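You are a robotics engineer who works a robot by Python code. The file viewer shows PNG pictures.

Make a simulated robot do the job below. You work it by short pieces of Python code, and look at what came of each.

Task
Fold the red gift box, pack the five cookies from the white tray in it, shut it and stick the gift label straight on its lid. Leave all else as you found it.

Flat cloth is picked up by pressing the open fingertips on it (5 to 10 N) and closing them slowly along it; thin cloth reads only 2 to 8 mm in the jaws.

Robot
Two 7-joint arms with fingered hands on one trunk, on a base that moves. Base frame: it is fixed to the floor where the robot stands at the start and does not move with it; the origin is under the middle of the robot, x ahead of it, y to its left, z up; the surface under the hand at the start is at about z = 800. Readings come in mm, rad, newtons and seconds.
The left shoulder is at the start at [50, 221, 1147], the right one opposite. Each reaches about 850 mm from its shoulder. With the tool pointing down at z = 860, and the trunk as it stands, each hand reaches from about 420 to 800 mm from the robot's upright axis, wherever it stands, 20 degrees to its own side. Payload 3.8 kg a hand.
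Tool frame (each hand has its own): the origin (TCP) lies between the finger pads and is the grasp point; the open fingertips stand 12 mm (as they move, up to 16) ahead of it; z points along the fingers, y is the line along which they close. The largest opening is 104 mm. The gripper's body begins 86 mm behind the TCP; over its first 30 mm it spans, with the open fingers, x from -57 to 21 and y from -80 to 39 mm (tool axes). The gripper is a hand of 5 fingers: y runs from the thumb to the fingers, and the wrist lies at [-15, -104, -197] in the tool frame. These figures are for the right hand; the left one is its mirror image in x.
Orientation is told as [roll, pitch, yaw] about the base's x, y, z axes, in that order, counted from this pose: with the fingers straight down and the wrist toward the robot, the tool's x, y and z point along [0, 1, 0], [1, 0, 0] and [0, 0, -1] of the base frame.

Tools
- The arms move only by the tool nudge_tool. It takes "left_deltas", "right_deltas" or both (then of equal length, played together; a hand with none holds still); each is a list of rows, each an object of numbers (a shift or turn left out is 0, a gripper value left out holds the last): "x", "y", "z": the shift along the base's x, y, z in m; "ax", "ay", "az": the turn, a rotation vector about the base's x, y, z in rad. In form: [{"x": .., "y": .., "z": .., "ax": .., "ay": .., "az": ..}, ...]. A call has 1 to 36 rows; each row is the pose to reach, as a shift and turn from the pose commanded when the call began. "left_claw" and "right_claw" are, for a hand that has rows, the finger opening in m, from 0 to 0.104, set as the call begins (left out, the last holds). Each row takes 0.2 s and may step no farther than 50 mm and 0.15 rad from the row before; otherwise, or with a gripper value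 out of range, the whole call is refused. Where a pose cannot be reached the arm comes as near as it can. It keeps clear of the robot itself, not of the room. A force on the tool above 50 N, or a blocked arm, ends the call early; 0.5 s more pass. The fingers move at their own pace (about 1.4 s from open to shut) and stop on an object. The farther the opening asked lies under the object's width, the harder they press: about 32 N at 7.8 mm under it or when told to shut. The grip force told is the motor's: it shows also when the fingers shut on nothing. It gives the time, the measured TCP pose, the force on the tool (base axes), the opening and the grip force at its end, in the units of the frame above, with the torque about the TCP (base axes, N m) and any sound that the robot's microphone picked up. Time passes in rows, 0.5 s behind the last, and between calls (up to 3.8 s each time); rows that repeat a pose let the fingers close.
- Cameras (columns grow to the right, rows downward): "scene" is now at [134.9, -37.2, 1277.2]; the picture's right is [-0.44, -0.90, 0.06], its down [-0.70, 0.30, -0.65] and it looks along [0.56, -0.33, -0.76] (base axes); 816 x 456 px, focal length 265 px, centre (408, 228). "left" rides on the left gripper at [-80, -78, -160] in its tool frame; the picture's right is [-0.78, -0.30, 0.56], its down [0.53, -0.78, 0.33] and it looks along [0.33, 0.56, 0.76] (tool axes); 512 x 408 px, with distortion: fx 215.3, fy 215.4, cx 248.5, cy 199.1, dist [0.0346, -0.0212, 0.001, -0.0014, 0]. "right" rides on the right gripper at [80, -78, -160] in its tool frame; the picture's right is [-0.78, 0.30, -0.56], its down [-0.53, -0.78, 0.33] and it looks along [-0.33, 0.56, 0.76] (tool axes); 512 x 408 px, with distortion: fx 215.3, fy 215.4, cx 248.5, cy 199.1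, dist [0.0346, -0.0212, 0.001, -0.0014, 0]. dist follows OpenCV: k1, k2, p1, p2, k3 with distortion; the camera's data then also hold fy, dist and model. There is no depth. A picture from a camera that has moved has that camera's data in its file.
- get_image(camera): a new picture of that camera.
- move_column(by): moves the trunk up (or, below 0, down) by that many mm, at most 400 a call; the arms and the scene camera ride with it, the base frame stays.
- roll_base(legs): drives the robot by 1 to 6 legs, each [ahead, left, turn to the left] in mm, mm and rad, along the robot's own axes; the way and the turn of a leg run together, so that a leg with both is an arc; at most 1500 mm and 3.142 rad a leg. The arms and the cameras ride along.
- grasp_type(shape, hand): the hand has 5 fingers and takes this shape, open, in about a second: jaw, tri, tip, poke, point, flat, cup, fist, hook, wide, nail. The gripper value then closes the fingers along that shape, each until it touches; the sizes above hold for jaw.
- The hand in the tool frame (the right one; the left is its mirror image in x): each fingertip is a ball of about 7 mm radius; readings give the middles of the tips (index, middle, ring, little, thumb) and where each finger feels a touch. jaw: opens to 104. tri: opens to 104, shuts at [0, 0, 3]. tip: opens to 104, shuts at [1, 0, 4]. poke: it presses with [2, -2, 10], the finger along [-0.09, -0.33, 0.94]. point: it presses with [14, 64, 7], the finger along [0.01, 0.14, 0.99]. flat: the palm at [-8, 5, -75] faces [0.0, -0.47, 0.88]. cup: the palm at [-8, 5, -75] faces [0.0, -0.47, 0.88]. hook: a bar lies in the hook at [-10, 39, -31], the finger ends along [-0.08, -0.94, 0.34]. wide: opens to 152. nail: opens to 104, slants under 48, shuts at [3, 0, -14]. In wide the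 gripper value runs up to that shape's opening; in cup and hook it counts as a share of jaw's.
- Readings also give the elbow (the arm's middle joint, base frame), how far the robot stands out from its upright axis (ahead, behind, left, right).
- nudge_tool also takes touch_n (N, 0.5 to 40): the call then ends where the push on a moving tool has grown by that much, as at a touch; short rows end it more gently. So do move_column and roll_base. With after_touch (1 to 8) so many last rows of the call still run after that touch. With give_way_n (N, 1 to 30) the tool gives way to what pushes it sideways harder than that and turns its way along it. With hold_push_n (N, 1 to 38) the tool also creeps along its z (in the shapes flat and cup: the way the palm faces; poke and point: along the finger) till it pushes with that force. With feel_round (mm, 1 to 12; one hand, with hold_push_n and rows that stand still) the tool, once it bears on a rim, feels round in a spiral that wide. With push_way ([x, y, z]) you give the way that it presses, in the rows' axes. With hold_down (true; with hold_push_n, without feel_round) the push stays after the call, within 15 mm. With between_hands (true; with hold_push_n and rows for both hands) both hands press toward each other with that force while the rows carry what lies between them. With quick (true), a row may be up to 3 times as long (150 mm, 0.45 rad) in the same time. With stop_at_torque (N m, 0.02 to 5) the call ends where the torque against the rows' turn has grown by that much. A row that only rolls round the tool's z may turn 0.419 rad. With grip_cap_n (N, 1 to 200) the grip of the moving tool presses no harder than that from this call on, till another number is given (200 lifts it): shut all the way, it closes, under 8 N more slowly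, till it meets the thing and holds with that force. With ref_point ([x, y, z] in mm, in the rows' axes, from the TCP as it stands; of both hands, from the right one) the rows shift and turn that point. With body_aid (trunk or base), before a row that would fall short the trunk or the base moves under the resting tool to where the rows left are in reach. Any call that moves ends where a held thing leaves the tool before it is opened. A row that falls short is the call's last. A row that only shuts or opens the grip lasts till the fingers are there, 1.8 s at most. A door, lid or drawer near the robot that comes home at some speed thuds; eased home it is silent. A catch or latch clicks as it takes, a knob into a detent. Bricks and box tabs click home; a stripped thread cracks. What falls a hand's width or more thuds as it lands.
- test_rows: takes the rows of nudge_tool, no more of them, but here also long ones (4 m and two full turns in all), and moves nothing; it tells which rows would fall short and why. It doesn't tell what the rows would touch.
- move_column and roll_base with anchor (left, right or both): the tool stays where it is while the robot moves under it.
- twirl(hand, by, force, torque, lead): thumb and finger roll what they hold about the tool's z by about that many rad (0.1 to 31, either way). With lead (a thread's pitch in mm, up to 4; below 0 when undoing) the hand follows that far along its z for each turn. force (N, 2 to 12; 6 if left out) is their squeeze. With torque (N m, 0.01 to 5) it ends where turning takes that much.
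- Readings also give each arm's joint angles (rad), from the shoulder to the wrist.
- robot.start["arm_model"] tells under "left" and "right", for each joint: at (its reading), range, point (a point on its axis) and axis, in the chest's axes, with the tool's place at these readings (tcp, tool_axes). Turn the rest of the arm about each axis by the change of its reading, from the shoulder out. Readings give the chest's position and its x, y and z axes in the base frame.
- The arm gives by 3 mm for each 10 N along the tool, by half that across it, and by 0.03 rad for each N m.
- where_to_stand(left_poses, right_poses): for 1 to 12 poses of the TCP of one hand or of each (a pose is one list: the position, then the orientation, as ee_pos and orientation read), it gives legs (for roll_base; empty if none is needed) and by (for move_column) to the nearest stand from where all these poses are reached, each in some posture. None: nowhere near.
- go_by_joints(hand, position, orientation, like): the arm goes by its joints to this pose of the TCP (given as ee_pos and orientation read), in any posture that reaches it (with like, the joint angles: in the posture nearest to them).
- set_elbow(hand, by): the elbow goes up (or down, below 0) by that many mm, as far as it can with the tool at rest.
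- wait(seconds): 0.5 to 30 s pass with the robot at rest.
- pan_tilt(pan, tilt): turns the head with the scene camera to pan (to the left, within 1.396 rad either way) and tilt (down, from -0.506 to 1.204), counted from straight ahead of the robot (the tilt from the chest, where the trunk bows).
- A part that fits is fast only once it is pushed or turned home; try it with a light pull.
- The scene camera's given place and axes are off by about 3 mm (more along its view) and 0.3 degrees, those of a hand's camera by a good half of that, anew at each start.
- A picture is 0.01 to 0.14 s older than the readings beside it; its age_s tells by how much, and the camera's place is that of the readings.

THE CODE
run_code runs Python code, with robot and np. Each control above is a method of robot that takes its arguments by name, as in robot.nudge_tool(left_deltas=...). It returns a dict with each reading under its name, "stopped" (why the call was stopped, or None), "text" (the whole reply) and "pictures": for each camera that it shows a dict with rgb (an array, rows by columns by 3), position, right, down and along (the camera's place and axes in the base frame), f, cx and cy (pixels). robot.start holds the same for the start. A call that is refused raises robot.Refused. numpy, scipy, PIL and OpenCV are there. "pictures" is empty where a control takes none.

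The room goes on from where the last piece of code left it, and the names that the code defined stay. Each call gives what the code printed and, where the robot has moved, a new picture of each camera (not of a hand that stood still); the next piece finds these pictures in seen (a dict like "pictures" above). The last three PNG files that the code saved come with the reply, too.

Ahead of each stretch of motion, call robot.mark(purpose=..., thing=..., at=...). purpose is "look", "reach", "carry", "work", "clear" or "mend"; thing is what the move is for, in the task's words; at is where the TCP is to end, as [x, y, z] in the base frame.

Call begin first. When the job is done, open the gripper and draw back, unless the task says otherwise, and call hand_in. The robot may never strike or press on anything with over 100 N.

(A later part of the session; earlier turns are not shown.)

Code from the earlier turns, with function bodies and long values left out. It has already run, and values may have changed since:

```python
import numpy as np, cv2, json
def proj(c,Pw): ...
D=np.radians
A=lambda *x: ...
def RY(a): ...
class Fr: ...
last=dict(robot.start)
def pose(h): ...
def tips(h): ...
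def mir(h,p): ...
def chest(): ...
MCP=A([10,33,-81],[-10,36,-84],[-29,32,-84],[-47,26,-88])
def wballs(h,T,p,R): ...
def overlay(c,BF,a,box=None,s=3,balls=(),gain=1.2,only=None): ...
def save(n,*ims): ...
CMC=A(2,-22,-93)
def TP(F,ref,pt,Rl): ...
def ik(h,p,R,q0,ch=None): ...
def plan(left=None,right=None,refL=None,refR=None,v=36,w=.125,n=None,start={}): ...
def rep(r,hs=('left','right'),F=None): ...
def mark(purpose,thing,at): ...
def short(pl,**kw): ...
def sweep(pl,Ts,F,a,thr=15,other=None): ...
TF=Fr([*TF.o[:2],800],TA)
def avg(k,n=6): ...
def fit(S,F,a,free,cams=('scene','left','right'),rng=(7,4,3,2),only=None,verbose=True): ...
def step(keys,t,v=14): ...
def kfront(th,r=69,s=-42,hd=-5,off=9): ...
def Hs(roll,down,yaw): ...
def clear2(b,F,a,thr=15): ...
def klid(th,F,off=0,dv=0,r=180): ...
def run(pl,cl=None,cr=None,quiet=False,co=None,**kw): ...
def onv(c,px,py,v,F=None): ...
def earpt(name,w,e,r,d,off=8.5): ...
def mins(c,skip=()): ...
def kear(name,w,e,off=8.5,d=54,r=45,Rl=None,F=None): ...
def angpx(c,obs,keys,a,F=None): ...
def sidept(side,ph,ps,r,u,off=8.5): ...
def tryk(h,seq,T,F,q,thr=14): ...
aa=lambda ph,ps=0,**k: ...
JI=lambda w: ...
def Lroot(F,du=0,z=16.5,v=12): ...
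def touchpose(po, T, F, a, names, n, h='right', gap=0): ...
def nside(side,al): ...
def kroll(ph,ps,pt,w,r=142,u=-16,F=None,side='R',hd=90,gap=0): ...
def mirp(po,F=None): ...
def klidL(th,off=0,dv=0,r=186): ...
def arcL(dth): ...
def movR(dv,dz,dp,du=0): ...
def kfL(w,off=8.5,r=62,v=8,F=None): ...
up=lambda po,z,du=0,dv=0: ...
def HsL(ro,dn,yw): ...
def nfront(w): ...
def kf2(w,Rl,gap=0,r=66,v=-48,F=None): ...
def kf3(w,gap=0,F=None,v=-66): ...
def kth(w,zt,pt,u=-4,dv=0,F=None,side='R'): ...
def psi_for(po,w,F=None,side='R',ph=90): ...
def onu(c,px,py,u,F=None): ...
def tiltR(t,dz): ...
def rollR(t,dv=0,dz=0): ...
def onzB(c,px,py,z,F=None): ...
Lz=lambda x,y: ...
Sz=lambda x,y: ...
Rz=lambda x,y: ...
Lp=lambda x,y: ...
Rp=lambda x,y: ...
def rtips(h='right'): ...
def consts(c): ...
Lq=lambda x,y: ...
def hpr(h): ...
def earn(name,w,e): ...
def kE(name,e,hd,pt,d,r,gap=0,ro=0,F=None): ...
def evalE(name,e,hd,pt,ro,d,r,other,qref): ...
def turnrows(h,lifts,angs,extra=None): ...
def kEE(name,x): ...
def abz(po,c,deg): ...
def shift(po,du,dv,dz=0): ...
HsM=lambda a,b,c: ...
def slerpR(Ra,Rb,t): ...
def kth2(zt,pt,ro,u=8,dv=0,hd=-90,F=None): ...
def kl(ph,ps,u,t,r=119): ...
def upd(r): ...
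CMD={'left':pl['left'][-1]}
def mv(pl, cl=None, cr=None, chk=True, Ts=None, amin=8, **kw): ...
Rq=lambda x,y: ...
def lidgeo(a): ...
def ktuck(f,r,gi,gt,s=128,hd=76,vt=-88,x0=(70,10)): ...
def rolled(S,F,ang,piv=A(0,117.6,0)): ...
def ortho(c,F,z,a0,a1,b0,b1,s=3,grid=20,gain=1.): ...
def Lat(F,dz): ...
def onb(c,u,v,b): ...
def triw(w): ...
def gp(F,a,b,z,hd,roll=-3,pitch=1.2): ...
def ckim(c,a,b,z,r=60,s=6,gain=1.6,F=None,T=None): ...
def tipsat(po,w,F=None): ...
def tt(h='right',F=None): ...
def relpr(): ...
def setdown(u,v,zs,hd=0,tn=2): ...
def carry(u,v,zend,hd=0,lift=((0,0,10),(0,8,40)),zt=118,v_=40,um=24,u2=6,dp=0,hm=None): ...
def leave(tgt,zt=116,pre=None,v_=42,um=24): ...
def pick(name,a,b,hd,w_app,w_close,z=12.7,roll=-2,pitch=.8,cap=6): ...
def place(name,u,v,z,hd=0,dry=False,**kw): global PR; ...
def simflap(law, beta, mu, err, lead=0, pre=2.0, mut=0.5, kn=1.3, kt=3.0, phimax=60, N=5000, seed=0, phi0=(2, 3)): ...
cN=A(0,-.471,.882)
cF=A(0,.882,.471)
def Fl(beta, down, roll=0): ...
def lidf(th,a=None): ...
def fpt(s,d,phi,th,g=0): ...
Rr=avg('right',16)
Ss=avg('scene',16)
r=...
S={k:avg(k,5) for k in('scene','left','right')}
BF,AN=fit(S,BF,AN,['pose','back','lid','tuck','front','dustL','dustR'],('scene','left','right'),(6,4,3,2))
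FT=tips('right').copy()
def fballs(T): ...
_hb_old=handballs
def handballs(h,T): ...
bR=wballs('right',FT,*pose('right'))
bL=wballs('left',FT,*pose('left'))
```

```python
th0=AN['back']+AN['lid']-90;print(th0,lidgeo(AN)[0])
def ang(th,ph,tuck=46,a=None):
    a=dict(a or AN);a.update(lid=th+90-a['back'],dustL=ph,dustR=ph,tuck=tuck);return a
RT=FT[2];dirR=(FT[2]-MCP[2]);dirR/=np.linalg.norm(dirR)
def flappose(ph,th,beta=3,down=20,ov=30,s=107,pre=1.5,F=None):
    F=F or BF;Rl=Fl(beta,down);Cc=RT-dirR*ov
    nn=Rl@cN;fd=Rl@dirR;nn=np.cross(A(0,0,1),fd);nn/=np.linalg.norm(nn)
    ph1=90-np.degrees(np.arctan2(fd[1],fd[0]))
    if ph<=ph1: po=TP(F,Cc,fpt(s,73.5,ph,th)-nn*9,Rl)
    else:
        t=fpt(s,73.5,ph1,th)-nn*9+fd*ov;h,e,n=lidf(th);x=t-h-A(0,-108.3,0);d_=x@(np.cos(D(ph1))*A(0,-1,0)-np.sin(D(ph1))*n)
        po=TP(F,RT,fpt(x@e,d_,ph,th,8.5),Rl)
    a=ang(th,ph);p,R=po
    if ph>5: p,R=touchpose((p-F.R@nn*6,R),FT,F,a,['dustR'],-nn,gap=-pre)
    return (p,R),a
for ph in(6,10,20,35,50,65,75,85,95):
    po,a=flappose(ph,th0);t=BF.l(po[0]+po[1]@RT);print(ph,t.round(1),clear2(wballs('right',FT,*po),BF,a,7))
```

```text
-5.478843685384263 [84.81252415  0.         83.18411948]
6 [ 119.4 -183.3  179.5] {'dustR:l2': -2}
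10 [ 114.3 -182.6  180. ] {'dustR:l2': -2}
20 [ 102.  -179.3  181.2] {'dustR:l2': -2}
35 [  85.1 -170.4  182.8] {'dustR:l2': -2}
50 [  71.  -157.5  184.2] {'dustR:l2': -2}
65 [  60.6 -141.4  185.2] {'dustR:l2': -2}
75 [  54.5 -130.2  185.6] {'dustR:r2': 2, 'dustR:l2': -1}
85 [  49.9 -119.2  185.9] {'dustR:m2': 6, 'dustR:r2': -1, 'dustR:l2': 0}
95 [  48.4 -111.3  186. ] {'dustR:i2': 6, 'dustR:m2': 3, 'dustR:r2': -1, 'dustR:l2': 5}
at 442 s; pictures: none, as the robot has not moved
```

```python
LT=FT[3];dirL=(FT[3]-MCP[3]);dirL/=np.linalg.norm(dirL)
def flappose(ph,th,beta=2,down=18,ov=13,s=91,pre=2.5,F=None,phs=66):
    F=F or BF;Rl=Fl(beta,down);Cc=LT-dirL*ov;nn=A(-np.sin(D(22)),np.cos(D(22)),0)
    if ph<=phs: po=TP(F,Cc,fpt(s,73.5,ph,th)-nn*8.5,Rl)
    else:
        p0=flappose(phs,th,beta,down,ov,s,pre,F,phs)[0];t=F.l(p0[0]+p0[1]@RT);h,e,n=lidf(th);x=t-h-A(0,-108.3,0)
        d_=x@(np.cos(D(phs))*A(0,-1,0)-np.sin(D(phs))*n);po=TP(F,RT,fpt(x@e,d_,ph,th,8.5),Rl);nn=A(-np.cos(D(ph)),np.sin(D(ph)),0)
    a=ang(th,ph);p,R=po
    p,R=touchpose((p-F.R@nn*7,R),FT,F,a,['dustR'],-nn,gap=-pre)
    return (p,R),a
def flapc(t,ph,th):
    h,e,n=lidf(th);x=t-h-A(0,-108.3,0);o=A(0,-1,0);return np.round([x@e,x@(np.cos(D(ph))*o-np.sin(D(ph))*n),x@(np.sin(D(ph))*o+np.cos(D(ph))*n)],1)
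for ph in(4,10,20,35,50,60,66,75,85,96):
    po,a=flappose(ph,th0);t=BF.l(po[0]+po[1]@RT);print(ph,t.round(1),flapc(t,ph,th0),flapc(BF.l(po[0]+po[1]@LT),ph,th0),clear2(wballs('right',FT,*po),BF,a,7))
```

```text
4 [ 130.6 -177.5  180.9] [101.6  66.5  41. ] [87.6 71.7 12.9] {'dustR:r1': 6, 'dustR:r2': 6, 'dustR:l2': -2}
10 [ 123.  -176.5  181.6] [101.6  62.2  40. ] [87.6 70.3 12.6] {'dustR:r1': 6, 'dustR:r2': 6, 'dustR:l2': -2}
20 [ 110.7 -173.2  182.8] [101.6  55.4  37.5] [87.6 68.2 11.9] {'dustR:r1': 6, 'dustR:r2': 6, 'dustR:l2': -2}
35 [  93.7 -164.3  184.4] [101.6  46.3  31.5] [87.6 65.3 10.1] {'dustR:r1': 6, 'dustR:r2': 6, 'dustR:l2': -2}
50 [  79.7 -151.4  185.8] [101.6  39.1  23.5] [87.6 63.   7.7] {'dustR:r1': 6, 'dustR:r2': 6, 'dustR:l2': -2}
60 [  72.5 -141.2  186.5] [101.6  35.6  17.4] [87.6 61.8  6. ] {'dustR:r1': 6, 'dustR:r2': 6, 'dustR:l2': -2}
66 [  69.5 -135.5  186.8] [101.7  34.1  14.6] [87.6 61.3  6. ] {'dustR:r2': 6, 'dustR:l2': -2}
75 [  64.4 -127.   187.3] [101.7  34.1  10.2] [87.7 62.3  6. ] {'dustR:r2': 2, 'dustR:l2': -2}
85 [  61.3 -117.2  187.6] [101.6  34.1   6. ] [87.6 62.6  6.7] {'dustR:m2': 6, 'dustR:r2': -3, 'dustR:l2': -2}
96 [  60.2 -110.7  187.7] [101.7  34.1   6. ] [87.6 61.9 12.2] {'dustR:i2': 6, 'dustR:m2': 2, 'dustR:r2': -3, 'dustR:l2': 4}
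at 442 s; pictures: none, as the robot has not moved
```

```python
p0,_=flappose(5,th0)
preR=up(p0,0,4,-22);preL=mirp(preR)
viaR=(up(p0,8,-60,-52)[0],slerpR(CMD['right'][1],preR[1],.75));viaL=(mirp(up(p0,4,-62,-70))[0],slerpR(CMD['left'][1],preL[1],.75))
pl=plan(left=[viaL,preL],right=[viaR,preR],start=CMD,v=30,w=.11)
print(short(pl),sweep(pl,{'left':FT,'right':FT},BF,AN,30))
for h,pp in(('right',lambda x:x),('left',mirp)):
    q=np.array(last[h+'_joint angles'])
    for po in pl[h]: q=ik(h,*po,q)[0]
    pe=flappose(96,th0)[0];end=TP(BF,RT,fpt(100,34,96,57,6),Fl(2,28))
    tryk(h,[('pre',pp(preR),AN),('96',pp(pe),ang(th0,96)),('57',pp(end),ang(57,96))],FT,BF,q,10)
```

```text
N=17 every row is in reach {'hands': (385, 'r2', 'r2', 16), 'r:dustR': (19, 'l2', 15), 'l:dustL': (18, 'l2', 16)}
pre [ 1.   0.8 -0.8  1.6  0.9 -0.5  1.9] e 0 0.0 mg 0.92 wr 478 elb [-310. -510.  230.] {}
96 [ 0.8  0.7 -0.7  1.9  0.5 -0.7  2.2] e 0 0.0 mg 0.59 wr 405 elb [-330. -490.  180.] {'dustR:i2': 6, 'dustR:m2': 2, 'dustR:r2': -3, 'dustR:l2': 4}
57 [ 0.6  0.8 -0.6  2.1  0.5 -0.8  2.3] e 0 0.0 mg 0.4 wr 359 elb [-370. -510.  160.] {'lid:i2': 4, 'lid:m2': 6, 'dustR:i2': 4, 'dustR:m2': 2, 'dustR:r2': -2, 'dustR:l2': 3, 'ridgeR:l2': 10, 'inR:l2': 10}
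pre [ 0.7  0.3 -0.1  1.5  0.8 -0.9  1.2] e 0 0.0 mg 0.67 wr 490 elb [-310.  200.  140.] {}
96 [ 0.5  0.2 -0.2  1.9  0.5 -1.   1.5] e 0 0.0 mg 0.57 wr 413 elb [-350.  170.  100.] {'dustL:i2': 6, 'dustL:m2': 2, 'dustL:r2': -3, 'dustL:l2': 4}
57 [ 0.3  0.2 -0.2  2.1  0.5 -1.1  1.6] e 0 0.0 mg 0.43 wr 366 elb [-410.  180.   80.] {'lid:i2': 4, 'lid:m2': 6, 'dustL:i2': 4, 'dustL:m2': 2, 'dustL:r2': -3, 'dustL:l2': 3, 'ridgeL:l2': 10, 'inL:l2': 10}
at 442 s; pictures: scene
```

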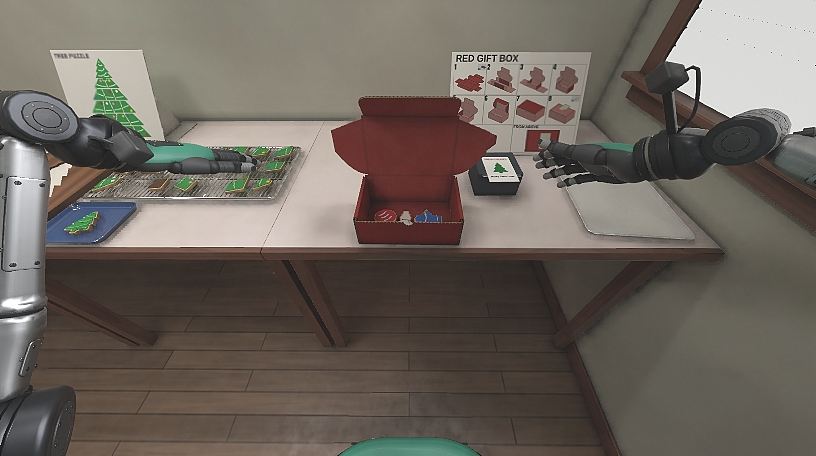

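```python
mark('reach','dust flaps of the red gift box',preR[0])
r=mv(pl,Ts={'left':FT,'right':FT},grip_cap_n=200)
print(tips('left').tolist(),tips('right').tolist())
S={k:avg(k,5) for k in('scene','left','right')}
F3,A3=fit(S,BF,AN,['pose','back','lid','tuck','front','dustL','dustR'],('scene','left','right'),(5,3,2))
bR=wballs('right',FT,*pose('right'));bL=wballs('left',FT,*pose('left'))
save('t1.png',overlay(S['scene'],F3,A3,(250,60,570,280),4))
save('t2.png',overlay(S['left'],F3,A3,(100,0,512,408),2,gain=1.5),overlay(S['right'],F3,A3,(0,0,412,408),2,gain=1.5))
```

```text
stopped: None t 446.4
  left B [ 73.1 143.9 233.5] F [-0.8  0.1 -0.4] M [-0.04 -0.01  0.02] w 95.7 g 0.1 q [ 0.7  0.2 -0.1  1.5  0.8 -0.9  1.2]
  right B [  76.  -143.2  234.2] F [-0.3 -0.5  1.1] M [-0.    0.01 -0.03] w 96.2 g 0.1 q [ 1.   0.8 -0.8  1.6  0.9 -0.5  1.9]
  > left joints allow a turn about the tool's z of: [0.524, -1.745]
  > right joints allow a turn about the tool's z of: [1.92, -1.92]
  > stops so far: 1
  off right [ 2.5  1.2 -0.5] 0.2
[[-12.1, 96.1, -24.8], [11.1, 106.1, -18.7], [32.0, 97.6, -23.9], [55.1, 74.9, -36.1], [-41.3, 55.9, -46.8]] [[11.8, 96.2, -24.6], [-10.6, 106.3, -19.6], [-32.4, 98.3, -23.7], [-55.2, 75.2, -36.9], [39.8, 56.8, -46.8]]
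fit: table [ 87.1 -96.7   0.5] yaw -0.66 {'back': '86.6±0.5', 'lid': '-2.0±0.8', 'tuck': '44.8±0.6', 'front': '86.1±0.4', 'dustL': '-0.7±0.7', 'dustR': '8.1±0.8'} {'scene': 483, 'left': 128, 'right': 126} med 0.28
at 446 s; pictures: scene, right, left, t1.png, t2.png
```

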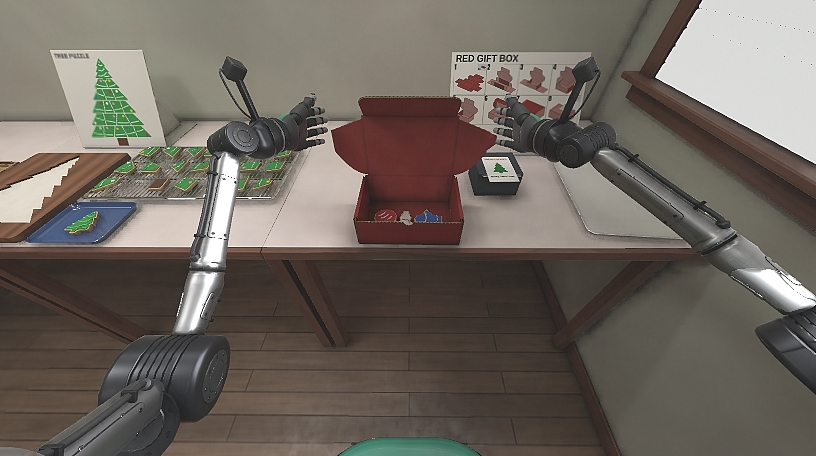

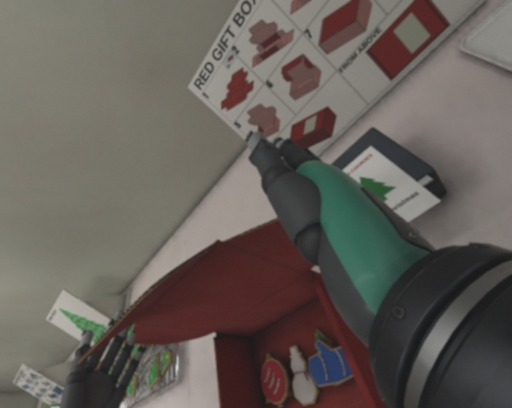

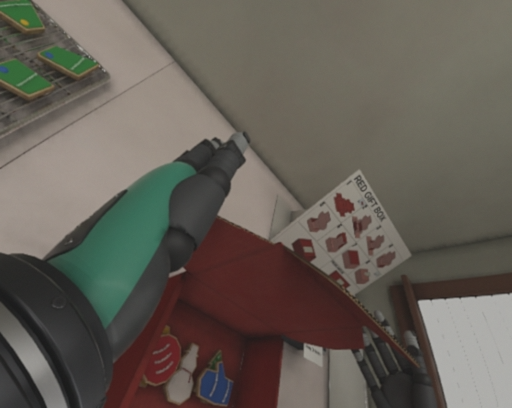

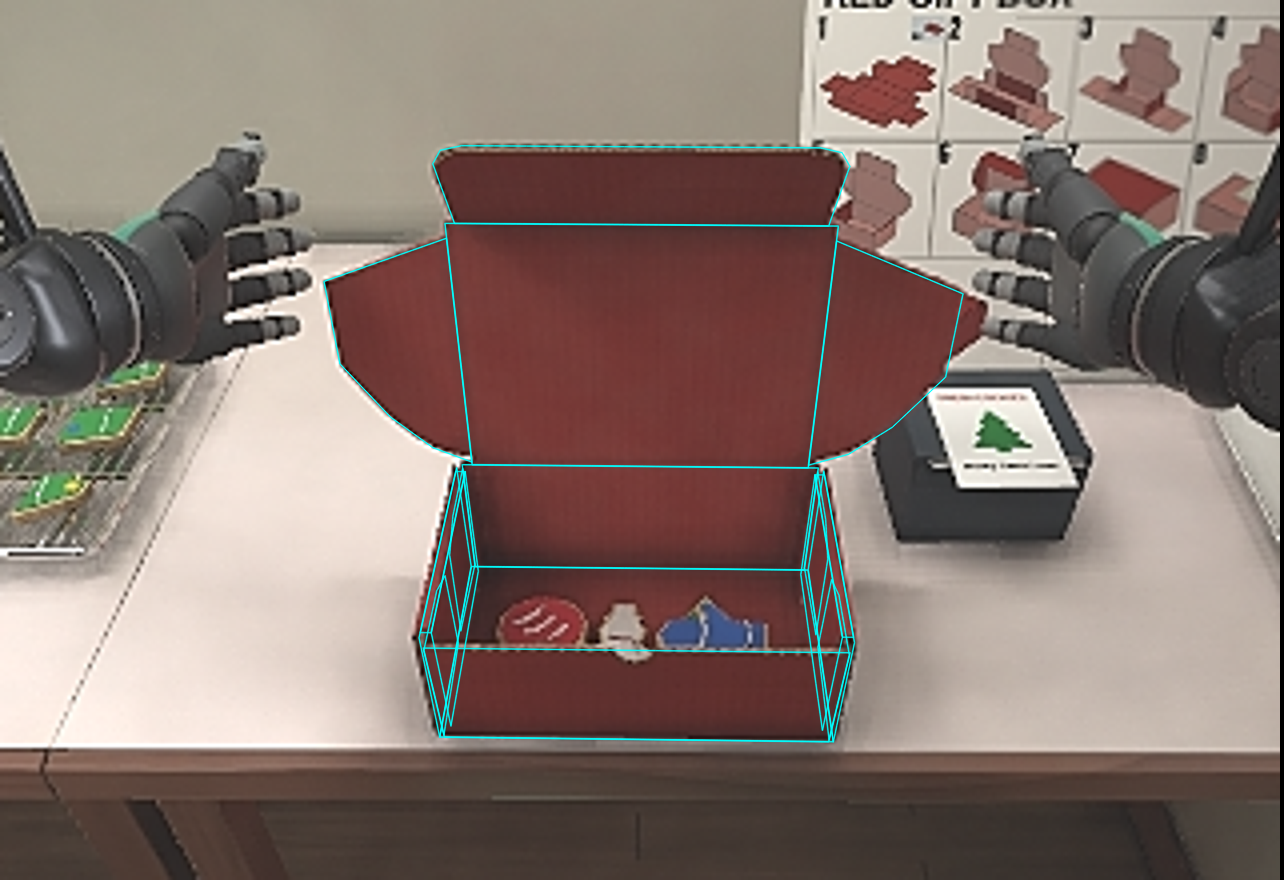

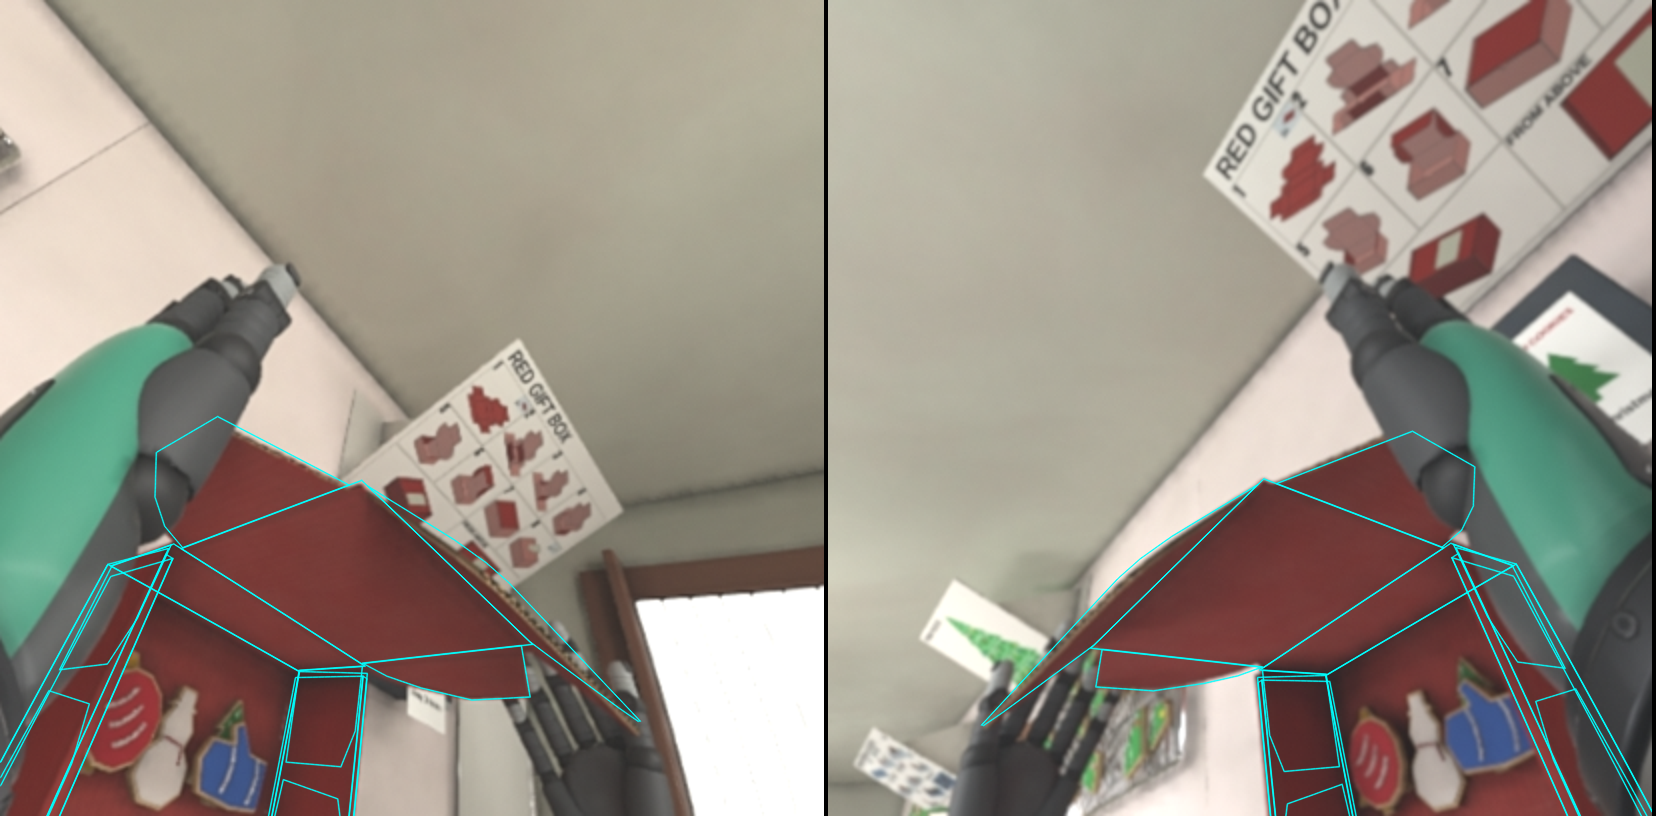

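```python
FT=(tips('right')+mir('left',tips('left')))/2;print(FT.round(1).tolist())
MT,RT,LT=FT[1],FT[2],FT[3];dirR=(RT-MCP[2])/np.linalg.norm(RT-MCP[2])
BF=Fr((BF.o+F3.o)/2,(BF.deg+F3.deg)/2);AN.update(back=86.3,lid=-1.6,front=86.2);th0=AN['back']+AN['lid']-90
def flappose(ph,th,beta=9,down=34,roll=-7,ov=20,s=104,pre=2.5,F=None,phs=66):
    F=F or BF;Rl=Fl(beta,down,roll);Cc=RT-dirR*ov;nn=A(-np.sin(D(24)),np.cos(D(24)),0)
    if ph<=phs: po=TP(F,Cc,fpt(s,73.5,ph,th)-nn*8.5,Rl)
    else:
        p0=flappose(phs,th,beta,down,roll,ov,s,pre,F,phs)[0];c=flapc(F.l(p0[0]+p0[1]@RT),phs,th)
        po=TP(F,RT,fpt(c[0],c[1],ph,th,8.5),Rl);nn=A(-np.cos(D(ph)),np.sin(D(ph)),0)
    a=ang(th,ph);p,R=po
    p,R=touchpose((p-F.R@nn*9,R),FT,F,a,['dustR'],-nn,gap=-pre)
    return (p,R),a
for ph in(3,10,20,35,50,60,66,75,85,96):
    po,a=flappose(ph,th0);T_=[BF.l(po[0]+po[1]@t) for t in FT];print(ph,T_[1].round(1),[flapc(t,ph,th0).round().astype(int).tolist() for t in T_[:4]],clear2(wballs('right',FT,*po),BF,a,8))
c96=flapc(T_[1],96,th0)
def lidpose(th,c=None,F=None,sh=3.5,the=53,ph=96):
    c=c96 if c is None else c;t=(th-th0)/(the-th0)
    return TP(F or BF,MT,fpt(c[0]-sh*min(1,t*4),c[1],ph,th,c[2]),Fl(9,34+9*t,-7))
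for th in(5,15,25,35,45,53):
    po=lidpose(th);print(th,BF.l(po[0]+po[1]@MT).round(1),clear2(wballs('right',FT,*po),BF,ang(th,96),12))
```

```text
[[12.0, 96.2, -24.7], [-10.8, 106.2, -19.2], [-32.2, 97.9, -23.8], [-55.2, 75.1, -36.5], [40.6, 56.4, -46.8]]
3 [ 125.8 -178.5  188.6] [[134, 71, 38], [109, 68, 37], [95, 70, 18], [87, 75, -16]] {'dustR:m2': 7, 'dustR:r2': -2, 'dustR:l2': 7}
10 [ 116.9 -177.5  189.4] [[134, 66, 37], [109, 64, 36], [95, 68, 17], [87, 77, -15]] {'dustR:m2': 7, 'dustR:r2': -2, 'dustR:l2': 7}
20 [ 104.6 -174.1  190.6] [[134, 60, 35], [109, 58, 34], [95, 65, 16], [87, 79, -15]] {'dustR:m2': 7, 'dustR:r2': -2, 'dustR:l2': 7}
35 [  87.6 -165.3  192.2] [[134, 51, 31], [109, 50, 28], [95, 61, 13], [87, 83, -13]] {'dustR:m2': 7, 'dustR:r2': -2, 'dustR:l2': 7}
50 [  73.5 -152.3  193.5] [[134, 44, 24], [109, 43, 21], [95, 58, 10], [87, 86, -10]] {'dustR:m2': 7, 'dustR:r2': -2, 'dustR:l2': 7}
60 [  66.2 -141.8  194.1] [[134, 40, 18], [109, 40, 16], [95, 56, 7], [87, 87, -7]] {'dustR:m2': 6, 'dustR:r2': -2, 'dustR:l2': 7}
66 [  63.1 -135.8  194.5] [[134, 38, 16], [109, 39, 13], [95, 56, 6], [87, 88, -5]] {'dustR:i2': 8, 'dustR:m2': 4, 'dustR:r2': -2, 'dustR:l2': 7}
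75 [  59.3 -127.8  194.7] [[134, 37, 13], [109, 38, 10], [95, 56, 6], [87, 89, 0]] {'dustR:i2': 5, 'dustR:m2': 2, 'dustR:r2': -2, 'dustR:l2': 7}
85 [  56.6 -118.4  195. ] [[134, 36, 9], [109, 37, 7], [95, 56, 6], [87, 90, 6]] {'dustR:i2': 1, 'dustR:m2': -2, 'dustR:r2': -3}
96 [  55.3 -110.4  195.1] [[134, 36, 8], [109, 38, 6], [95, 56, 9], [87, 89, 15]] {'dustR:i2': 0, 'dustR:m2': -2, 'dustR:r2': 0}
5 [  35.9 -110.3  185.9] {'tuck:t2': 11, 'dustR:i2': -1, 'dustR:m2': -2, 'dustR:r2': 0}
15 [  19.  -110.3  175.2] {'tuck:t2': 8, 'dustR:i2': -1, 'dustR:m2': -3, 'dustR:r2': 1}
25 [   4.1 -110.3  162.7] {'tuck:t2': 9, 'dustR:i2': -2, 'dustR:m2': -2, 'dustR:r2': 1}
35 [  -8.5 -110.3  147.8] {'lid:i2': 11, 'dustR:i2': -3, 'dustR:m2': -3, 'dustR:r2': 1}
45 [ -18.3 -110.3  131. ] {'lid:i2': 8, 'lid:t2': 11, 'dustR:i2': -3, 'dustR:m2': -3, 'dustR:r2': 1}
53 [ -24.  -110.3  116.4] {'lid:i2': 6, 'dustR:i2': -3, 'dustR:m2': -3, 'dustR:r2': 1}
at 446 s; pictures: none, as the robot has not moved
```

```python
S={k:avg(k,10) for k in('scene','left','right')}
a=dict(AN,dustL=0,dustR=0)
save('t1.png',overlay(S['left'],BF,a,(330,300,430,380),8,gain=1.8,only=['dustR']),overlay(S['right'],BF,a,(95,300,195,380),8,gain=1.8,only=['dustL']))
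save('t2.png',overlay(S['scene'],BF,a,(305,105,385,185),9,only=['dustL']),overlay(S['scene'],BF,a,(440,105,520,185),9,only=['dustR']))
for ph in(0,5,10):
    x=fpt(68,73.5,ph,th0);y=x*A(1,-1,1)
    print(ph,(proj(S['left'],BF.w(x))+.5-[330,300])*8,(proj(S['right'],BF.w(y))+.5-[95,300])*8+[804,0])
for h,k in(('right','left'),('left','right')):
    p,R=pose(h);print(h,[((proj(S[k],p+R@t)+.5-([330,300] if k=='left' else [95,300]))*8+[0 if k=='left' else 804,0]).round().tolist() for t in tips(h)[2:4]],[BF.l(p+R@t).round(1).tolist() for t in tips(h)[2:4]])
```

```text
0 [ 40.421554   350.06313941] [1342.9921507   363.78648852]
5 [ 44.0682903  383.02639166] [1339.14127141  397.00731069]
10 [ 46.5760869  415.70187472] [1336.44333477  429.92870873]
right [[197.0, 155.0], [158.0, 309.0]] [[139.0, -208.4, 180.3], [106.7, -210.2, 166.7]]
left [[1186.0, 179.0], [1228.0, 330.0]] [[136.8, 208.5, 179.8], [105.1, 209.8, 165.9]]
at 446 s; pictures: t1.png, t2.png
```

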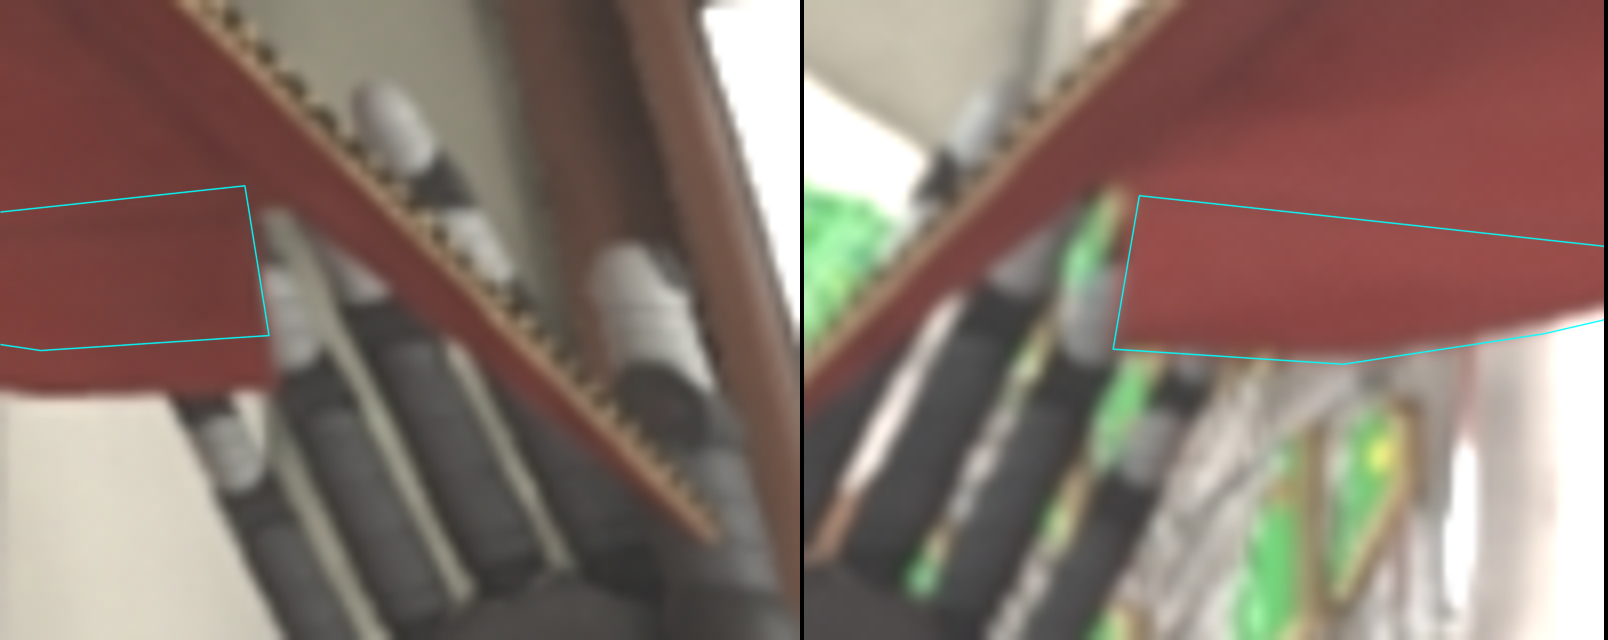

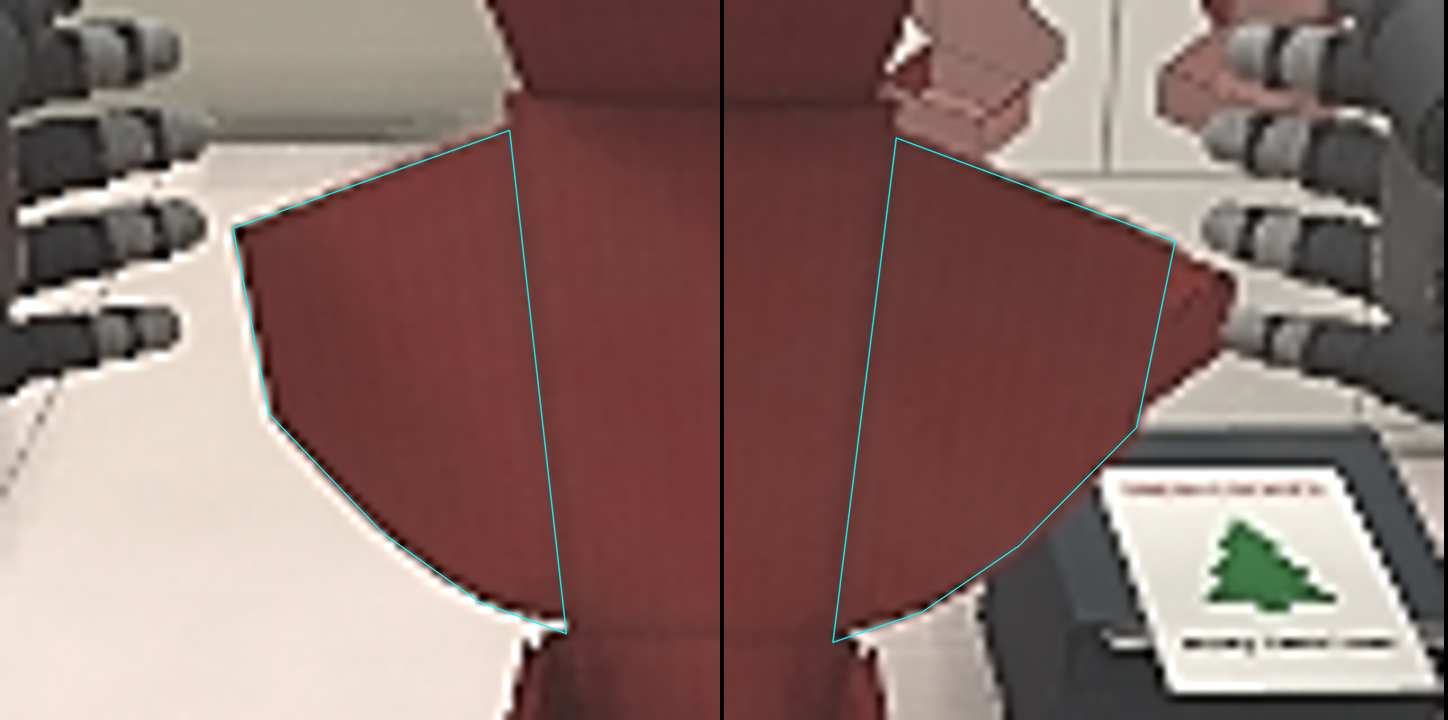

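```python
def both(ph,F=None,th=None,**kw):
    th=th0 if th is None else th;w=max(0,1-ph/35);pre=1+2*min(1,ph/15)
    return mirp(flappose(ph-4*w,th,pre=pre,F=F,**kw)[0],F),flappose(ph+5*w,th,pre=pre,F=F,**kw)[0]
L0,R0_=both(2)
pa=plan(left=[up(L0,0,0,21),up(L0,0,0,8),L0],right=[up(R0_,0,0,-21),up(R0_,0,0,-8),R0_],start=CMD,v=9,w=.07)
a0=dict(AN,dustL=-1,dustR=7.5)
for i in range(len(pa['left'])): print(i,clear2(wballs('left',FT,*pa['left'][i]),BF,a0,10),clear2(wballs('right',FT,*pa['right'][i]),BF,a0,10))
seq=[both(p) for p in(4,7,10,14,18,22,26,30,34,38,42,45)]
pl={'left':pa['left']+[s[0] for s in seq],'right':pa['right']+[s[1] for s in seq]}
print(short(pl))
def look(free=('pose','back','lid','tuck','dustL','dustR'),guess=None,box=(250,60,570,280),n=4,cams=('scene','left','right'),rng=(7,4,3,2)):
    global S,F3,A3
    S={k:avg(k,n) for k in('scene','left','right')}
    F3,A3=fit(S,BF,guess or AN,list(free),cams,rng)
    save('t1.png',overlay(S['scene'],F3,A3,box,4))
    save('t2.png',overlay(S['left'],F3,A3,(100,0,512,408),2,gain=1.5),overlay(S['right'],F3,A3,(0,0,412,408),2,gain=1.5))
```

```text
0 {} {}
1 {} {}
2 {} {}
3 {} {}
4 {} {}
5 {} {}
6 {'dustL:r2': 2, 'dustL:l2': 7} {'dustR:r2': 3, 'dustR:l2': 7}
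7 {'dustL:m2': 8, 'dustL:r2': -1, 'dustL:l2': 6} {'dustR:m2': 9, 'dustR:r2': -1, 'dustR:l2': 6}
N=20 every row is in reach
at 446 s; pictures: scene
```

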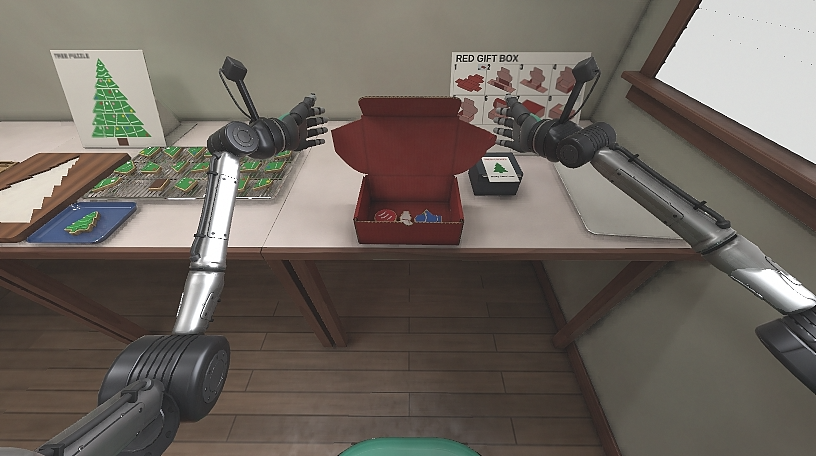

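```python
mark('work','dust flaps of the red gift box',both(96)[1][0])
n=len(pa['left'])+6
r=mv({h:pl[h][:n] for h in pl},chk=False)
rtips('left');rtips('right')
look(guess=dict(AN,dustL=20,dustR=24))
```

```text
stopped: None t 449.6
  left B [ 34.9 119.9 252.2] F [-0.6  3.5 -0.3] M [ 0.26 -0.03  0.11] w 95.7 g 0.0 q [ 0.8  0.2 -0.1  1.6  0.8 -1.3  1.5]
  right B [  31.8 -118.2  253.9] F [ 0.2 -4.   0.2] M [-0.22  0.03 -0.09] w 96.2 g 0.0 q [ 1.1  0.9 -0.8  1.7  1.2 -0.8  2. ]
  > left_touch: [-, -, [34.0, 82.1, -36.3], -, -]
  > right_touch: [-, -, [-33.5, 80.5, -35.8], -, -]
  > left joints allow a turn about the tool's z of: [2.269, -1.571]
  > right joints allow a turn about the tool's z of: [1.92, -2.618]
  > stops so far: 1
  off left [ 0.3  1.4 -1.5] 0.6
  off right [ 1.1 -1.3 -0.1] 0.3
left tips [[107.2, 178.1, 215.1], [103.6, 175.4, 189.5], [84.3, 180.3, 176.5], [49.5, 179.1, 173.2], [86.3, 184.9, 264.8]] 
 touch [None, None, [66.9, 182.5, 186.8], None, None]
right tips [[104.4, -175.8, 216.2], [101.0, -174.0, 191.5], [80.7, -176.8, 177.7], [46.6, -177.7, 174.5], [83.2, -183.4, 264.4]] 
 touch [None, None, [63.3, -179.2, 189.3], None, None]
fit: table [ 65.2 -95.8   0.5] yaw -0.13 {'back': '83.2±0.6', 'lid': '1.3±0.9', 'tuck': '46.8±0.7', 'dustL': '4.2±1.0', 'dustR': '14.3±1.1'} {'scene': 506, 'left': 182, 'right': 137} med 0.36
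at 450 s; pictures: scene, right, left, t1.png, t2.png
```

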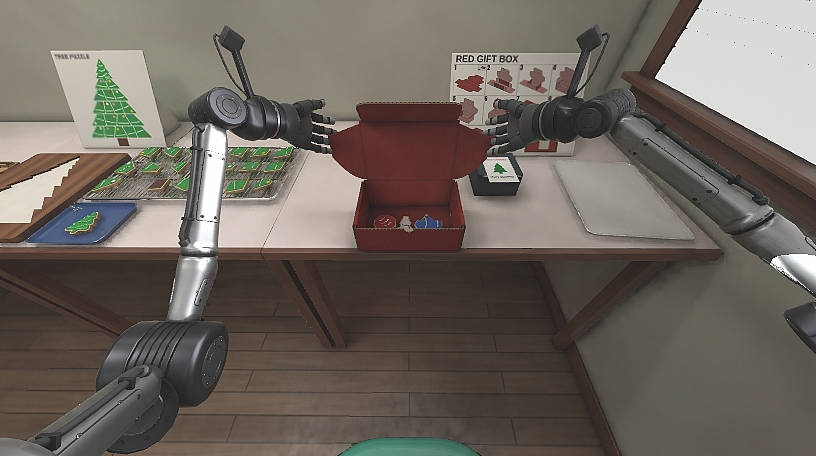

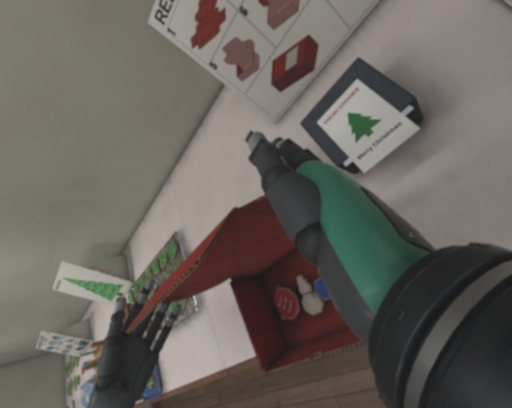

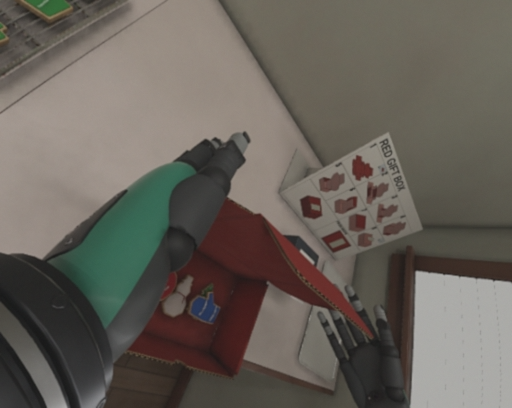

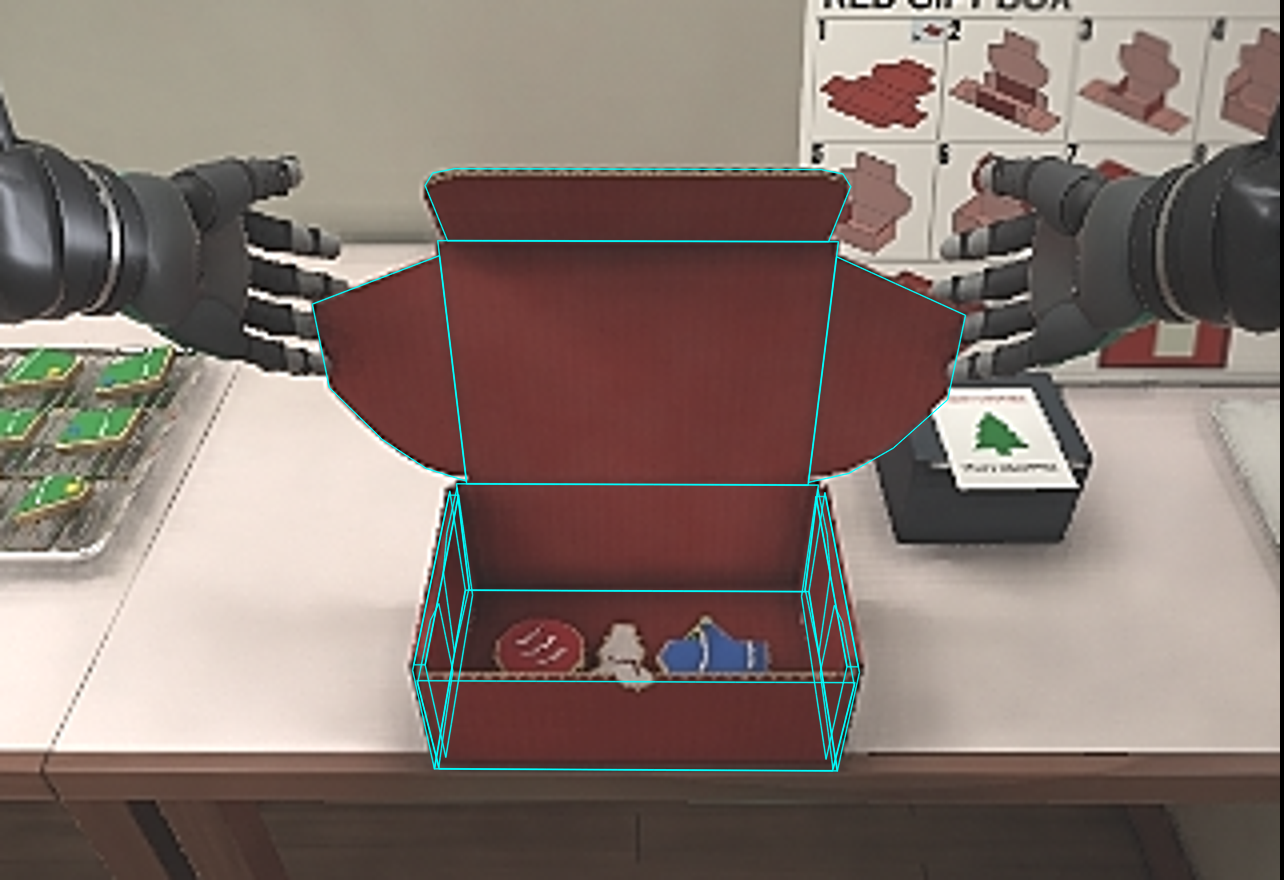

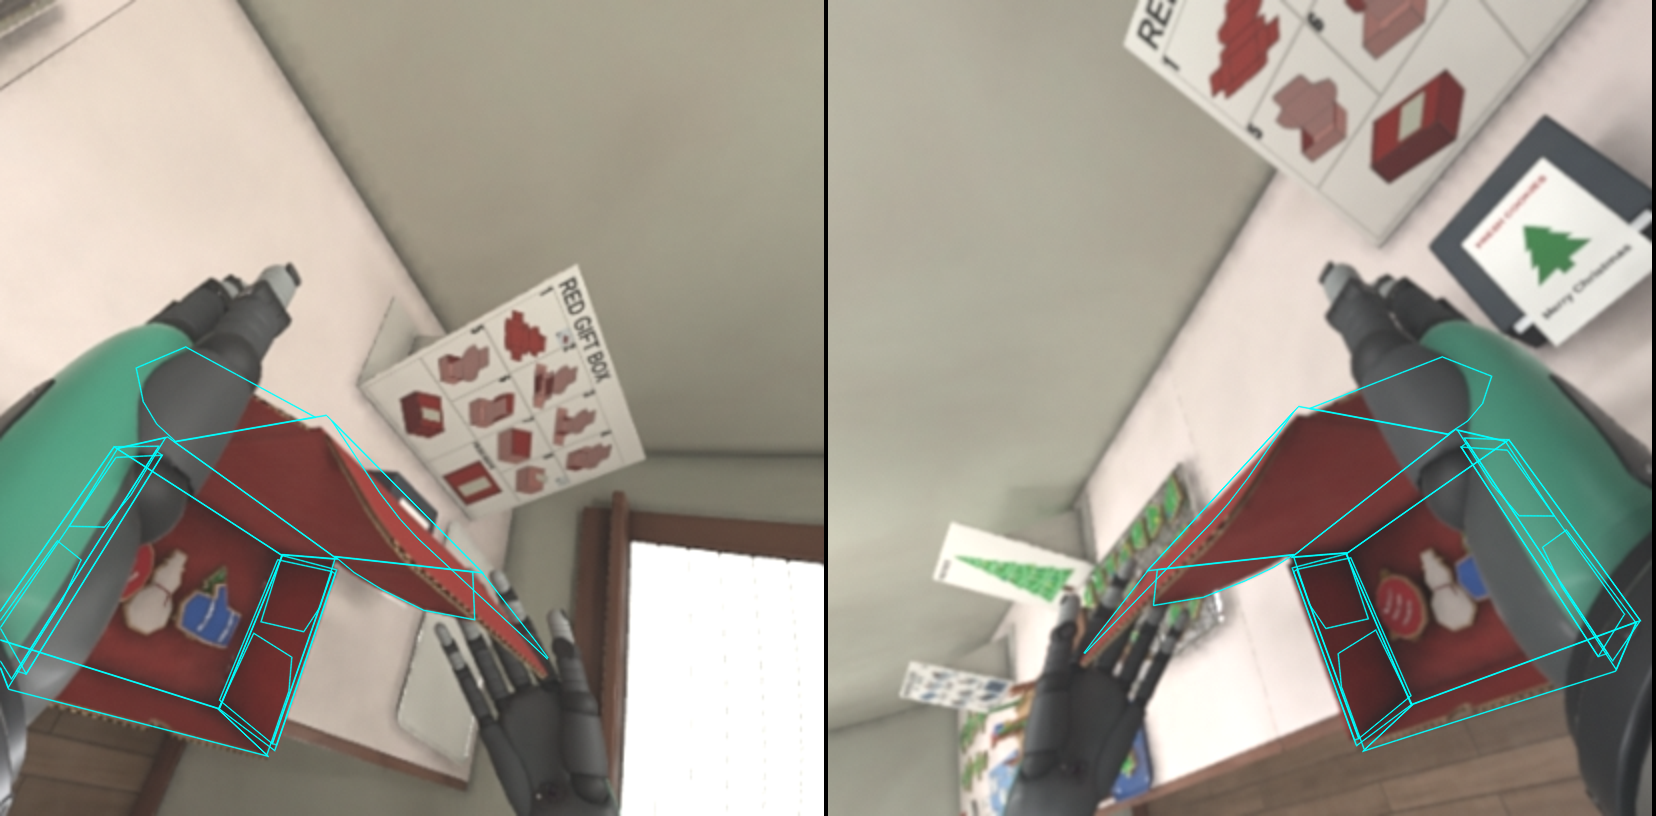

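```python
def pitched(S,F,ang,piv):
    Rw=F.R@RY(ang)@F.R.T;P0=F.w(piv);out={}
    for k,c in S.items():
        c=dict(c);c['position']=P0+Rw@(np.array(c['position'])-P0)
        for n in('right','down','along'): c[n]=Rw@np.array(c[n])
        out[k]=c
    return out
S={k:avg(k,8) for k in('scene','left','right')}
F0=Fr(TF.w(A(65,-96,.5)),TF.deg-.3);res={}
for an in(0,1,2,3,4):
    S2=pitched(S,F0,an,A(-62,0,0));print(an,end=' ')
    res[an]=fit(S2,F0,dict(AN,dustL=4,dustR=10,lid=0),['pose','back','lid','tuck','front','dustL','dustR'],('scene','left','right'),(8,6,4,3,2))
```

```text
0 fit: table [ 63.5 -96.1   0.5] yaw 0.06 {'back': '83.7±0.6', 'lid': '1.4±0.9', 'tuck': '47.6±0.5', 'front': '89.6±0.4', 'dustL': '0.4±1.0', 'dustR': '11.2±1.1'} {'scene': 472, 'left': 181, 'right': 129} med 0.24
1 fit: table [ 63.6 -96.2   0.5] yaw 0.22 {'back': '84.1±0.5', 'lid': '0.3±0.8', 'tuck': '48.7±0.4', 'front': '90.8±0.3', 'dustL': '-0.9±0.9', 'dustR': '10.5±0.9'} {'scene': 483, 'left': 199, 'right': 119} med 0.23
2 fit: table [ 63.9 -96.1   0.5] yaw 0.18 {'back': '85.0±0.5', 'lid': '-1.9±0.8', 'tuck': '50.3±0.4', 'front': '91.9±0.3', 'dustL': '-1.7±1.1', 'dustR': '8.4±0.9'} {'scene': 482, 'left': 202, 'right': 121} med 0.26
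3 fit: table [ 64.  -96.    0.5] yaw 0.07 {'back': '85.3±0.5', 'lid': '-3.1±0.8', 'tuck': '50.5±0.5', 'front': '93.0±0.3', 'dustL': '-0.3±1.9', 'dustR': '7.0±0.9'} {'scene': 483, 'left': 185, 'right': 120} med 0.37
4 fit: table [ 64.3 -96.3   0.5] yaw -0.31 {'back': '85.5±0.5', 'lid': '-3.2±0.7', 'tuck': '51.1±0.4', 'front': '94.0±0.3', 'dustL': '5.7±1.9', 'dustR': '3.7±1.0'} {'scene': 478, 'left': 163, 'right': 111} med 0.3
at 450 s; pictures: none, as the robot has not moved
```

```python
for an in(-1,-2,-3,-4):
    S2=pitched(S,F0,an,A(78,0,0));print(an,end=' ')
    res[an]=fit(S2,F0,dict(AN,dustL=4,dustR=10,lid=0),['pose','back','lid','tuck','front','dustL','dustR'],('scene','left','right'),(8,6,4,3,2))
F3,A3=res[0]
save('t1.png',overlay(S['scene'],F3,A3,(310,85,510,265),6))
save('t2.png',overlay(S['left'],F3,A3,(100,170,400,408),3,gain=1.7),overlay(S['right'],F3,A3,(100,170,400,408),3,gain=1.7))
r=upd(robot.wait(seconds=.5)) if False else None
```

```text
-1 fit: table [ 61.4 -96.2   0.5] yaw 0.22 {'back': '83.5±0.6', 'lid': '2.5±0.9', 'tuck': '47.5±0.5', 'front': '88.7±0.3', 'dustL': '-0.3±1.0', 'dustR': '11.3±1.2'} {'scene': 465, 'left': 179, 'right': 114} med 0.26
-2 fit: table [ 58.8 -96.    0.5] yaw 0.28 {'back': '82.9±0.6', 'lid': '3.9±0.9', 'tuck': '45.6±0.6', 'front': '88.6±0.4', 'dustL': '-0.7±1.0', 'dustR': '11.2±1.3'} {'scene': 434, 'left': 148, 'right': 118} med 0.34
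-3 fit: table [ 56.5 -95.9   0.5] yaw 0.32 {'back': '82.7±0.7', 'lid': '4.8±1.0', 'tuck': '45.6±0.5', 'front': '86.8±0.5', 'dustL': '-1.8±1.1', 'dustR': '11.0±1.2'} {'scene': 433, 'left': 111, 'right': 120} med 0.31
-4 fit: table [ 54.  -95.9   0.5] yaw 0.33 {'back': '82.0±0.6', 'lid': '6.3±0.9', 'tuck': '45.7±0.5', 'front': '85.6±0.5', 'dustL': '-1.9±1.1', 'dustR': '10.9±1.3'} {'scene': 426, 'left': 98, 'right': 131} med 0.31
at 450 s; pictures: t1.png, t2.png
```

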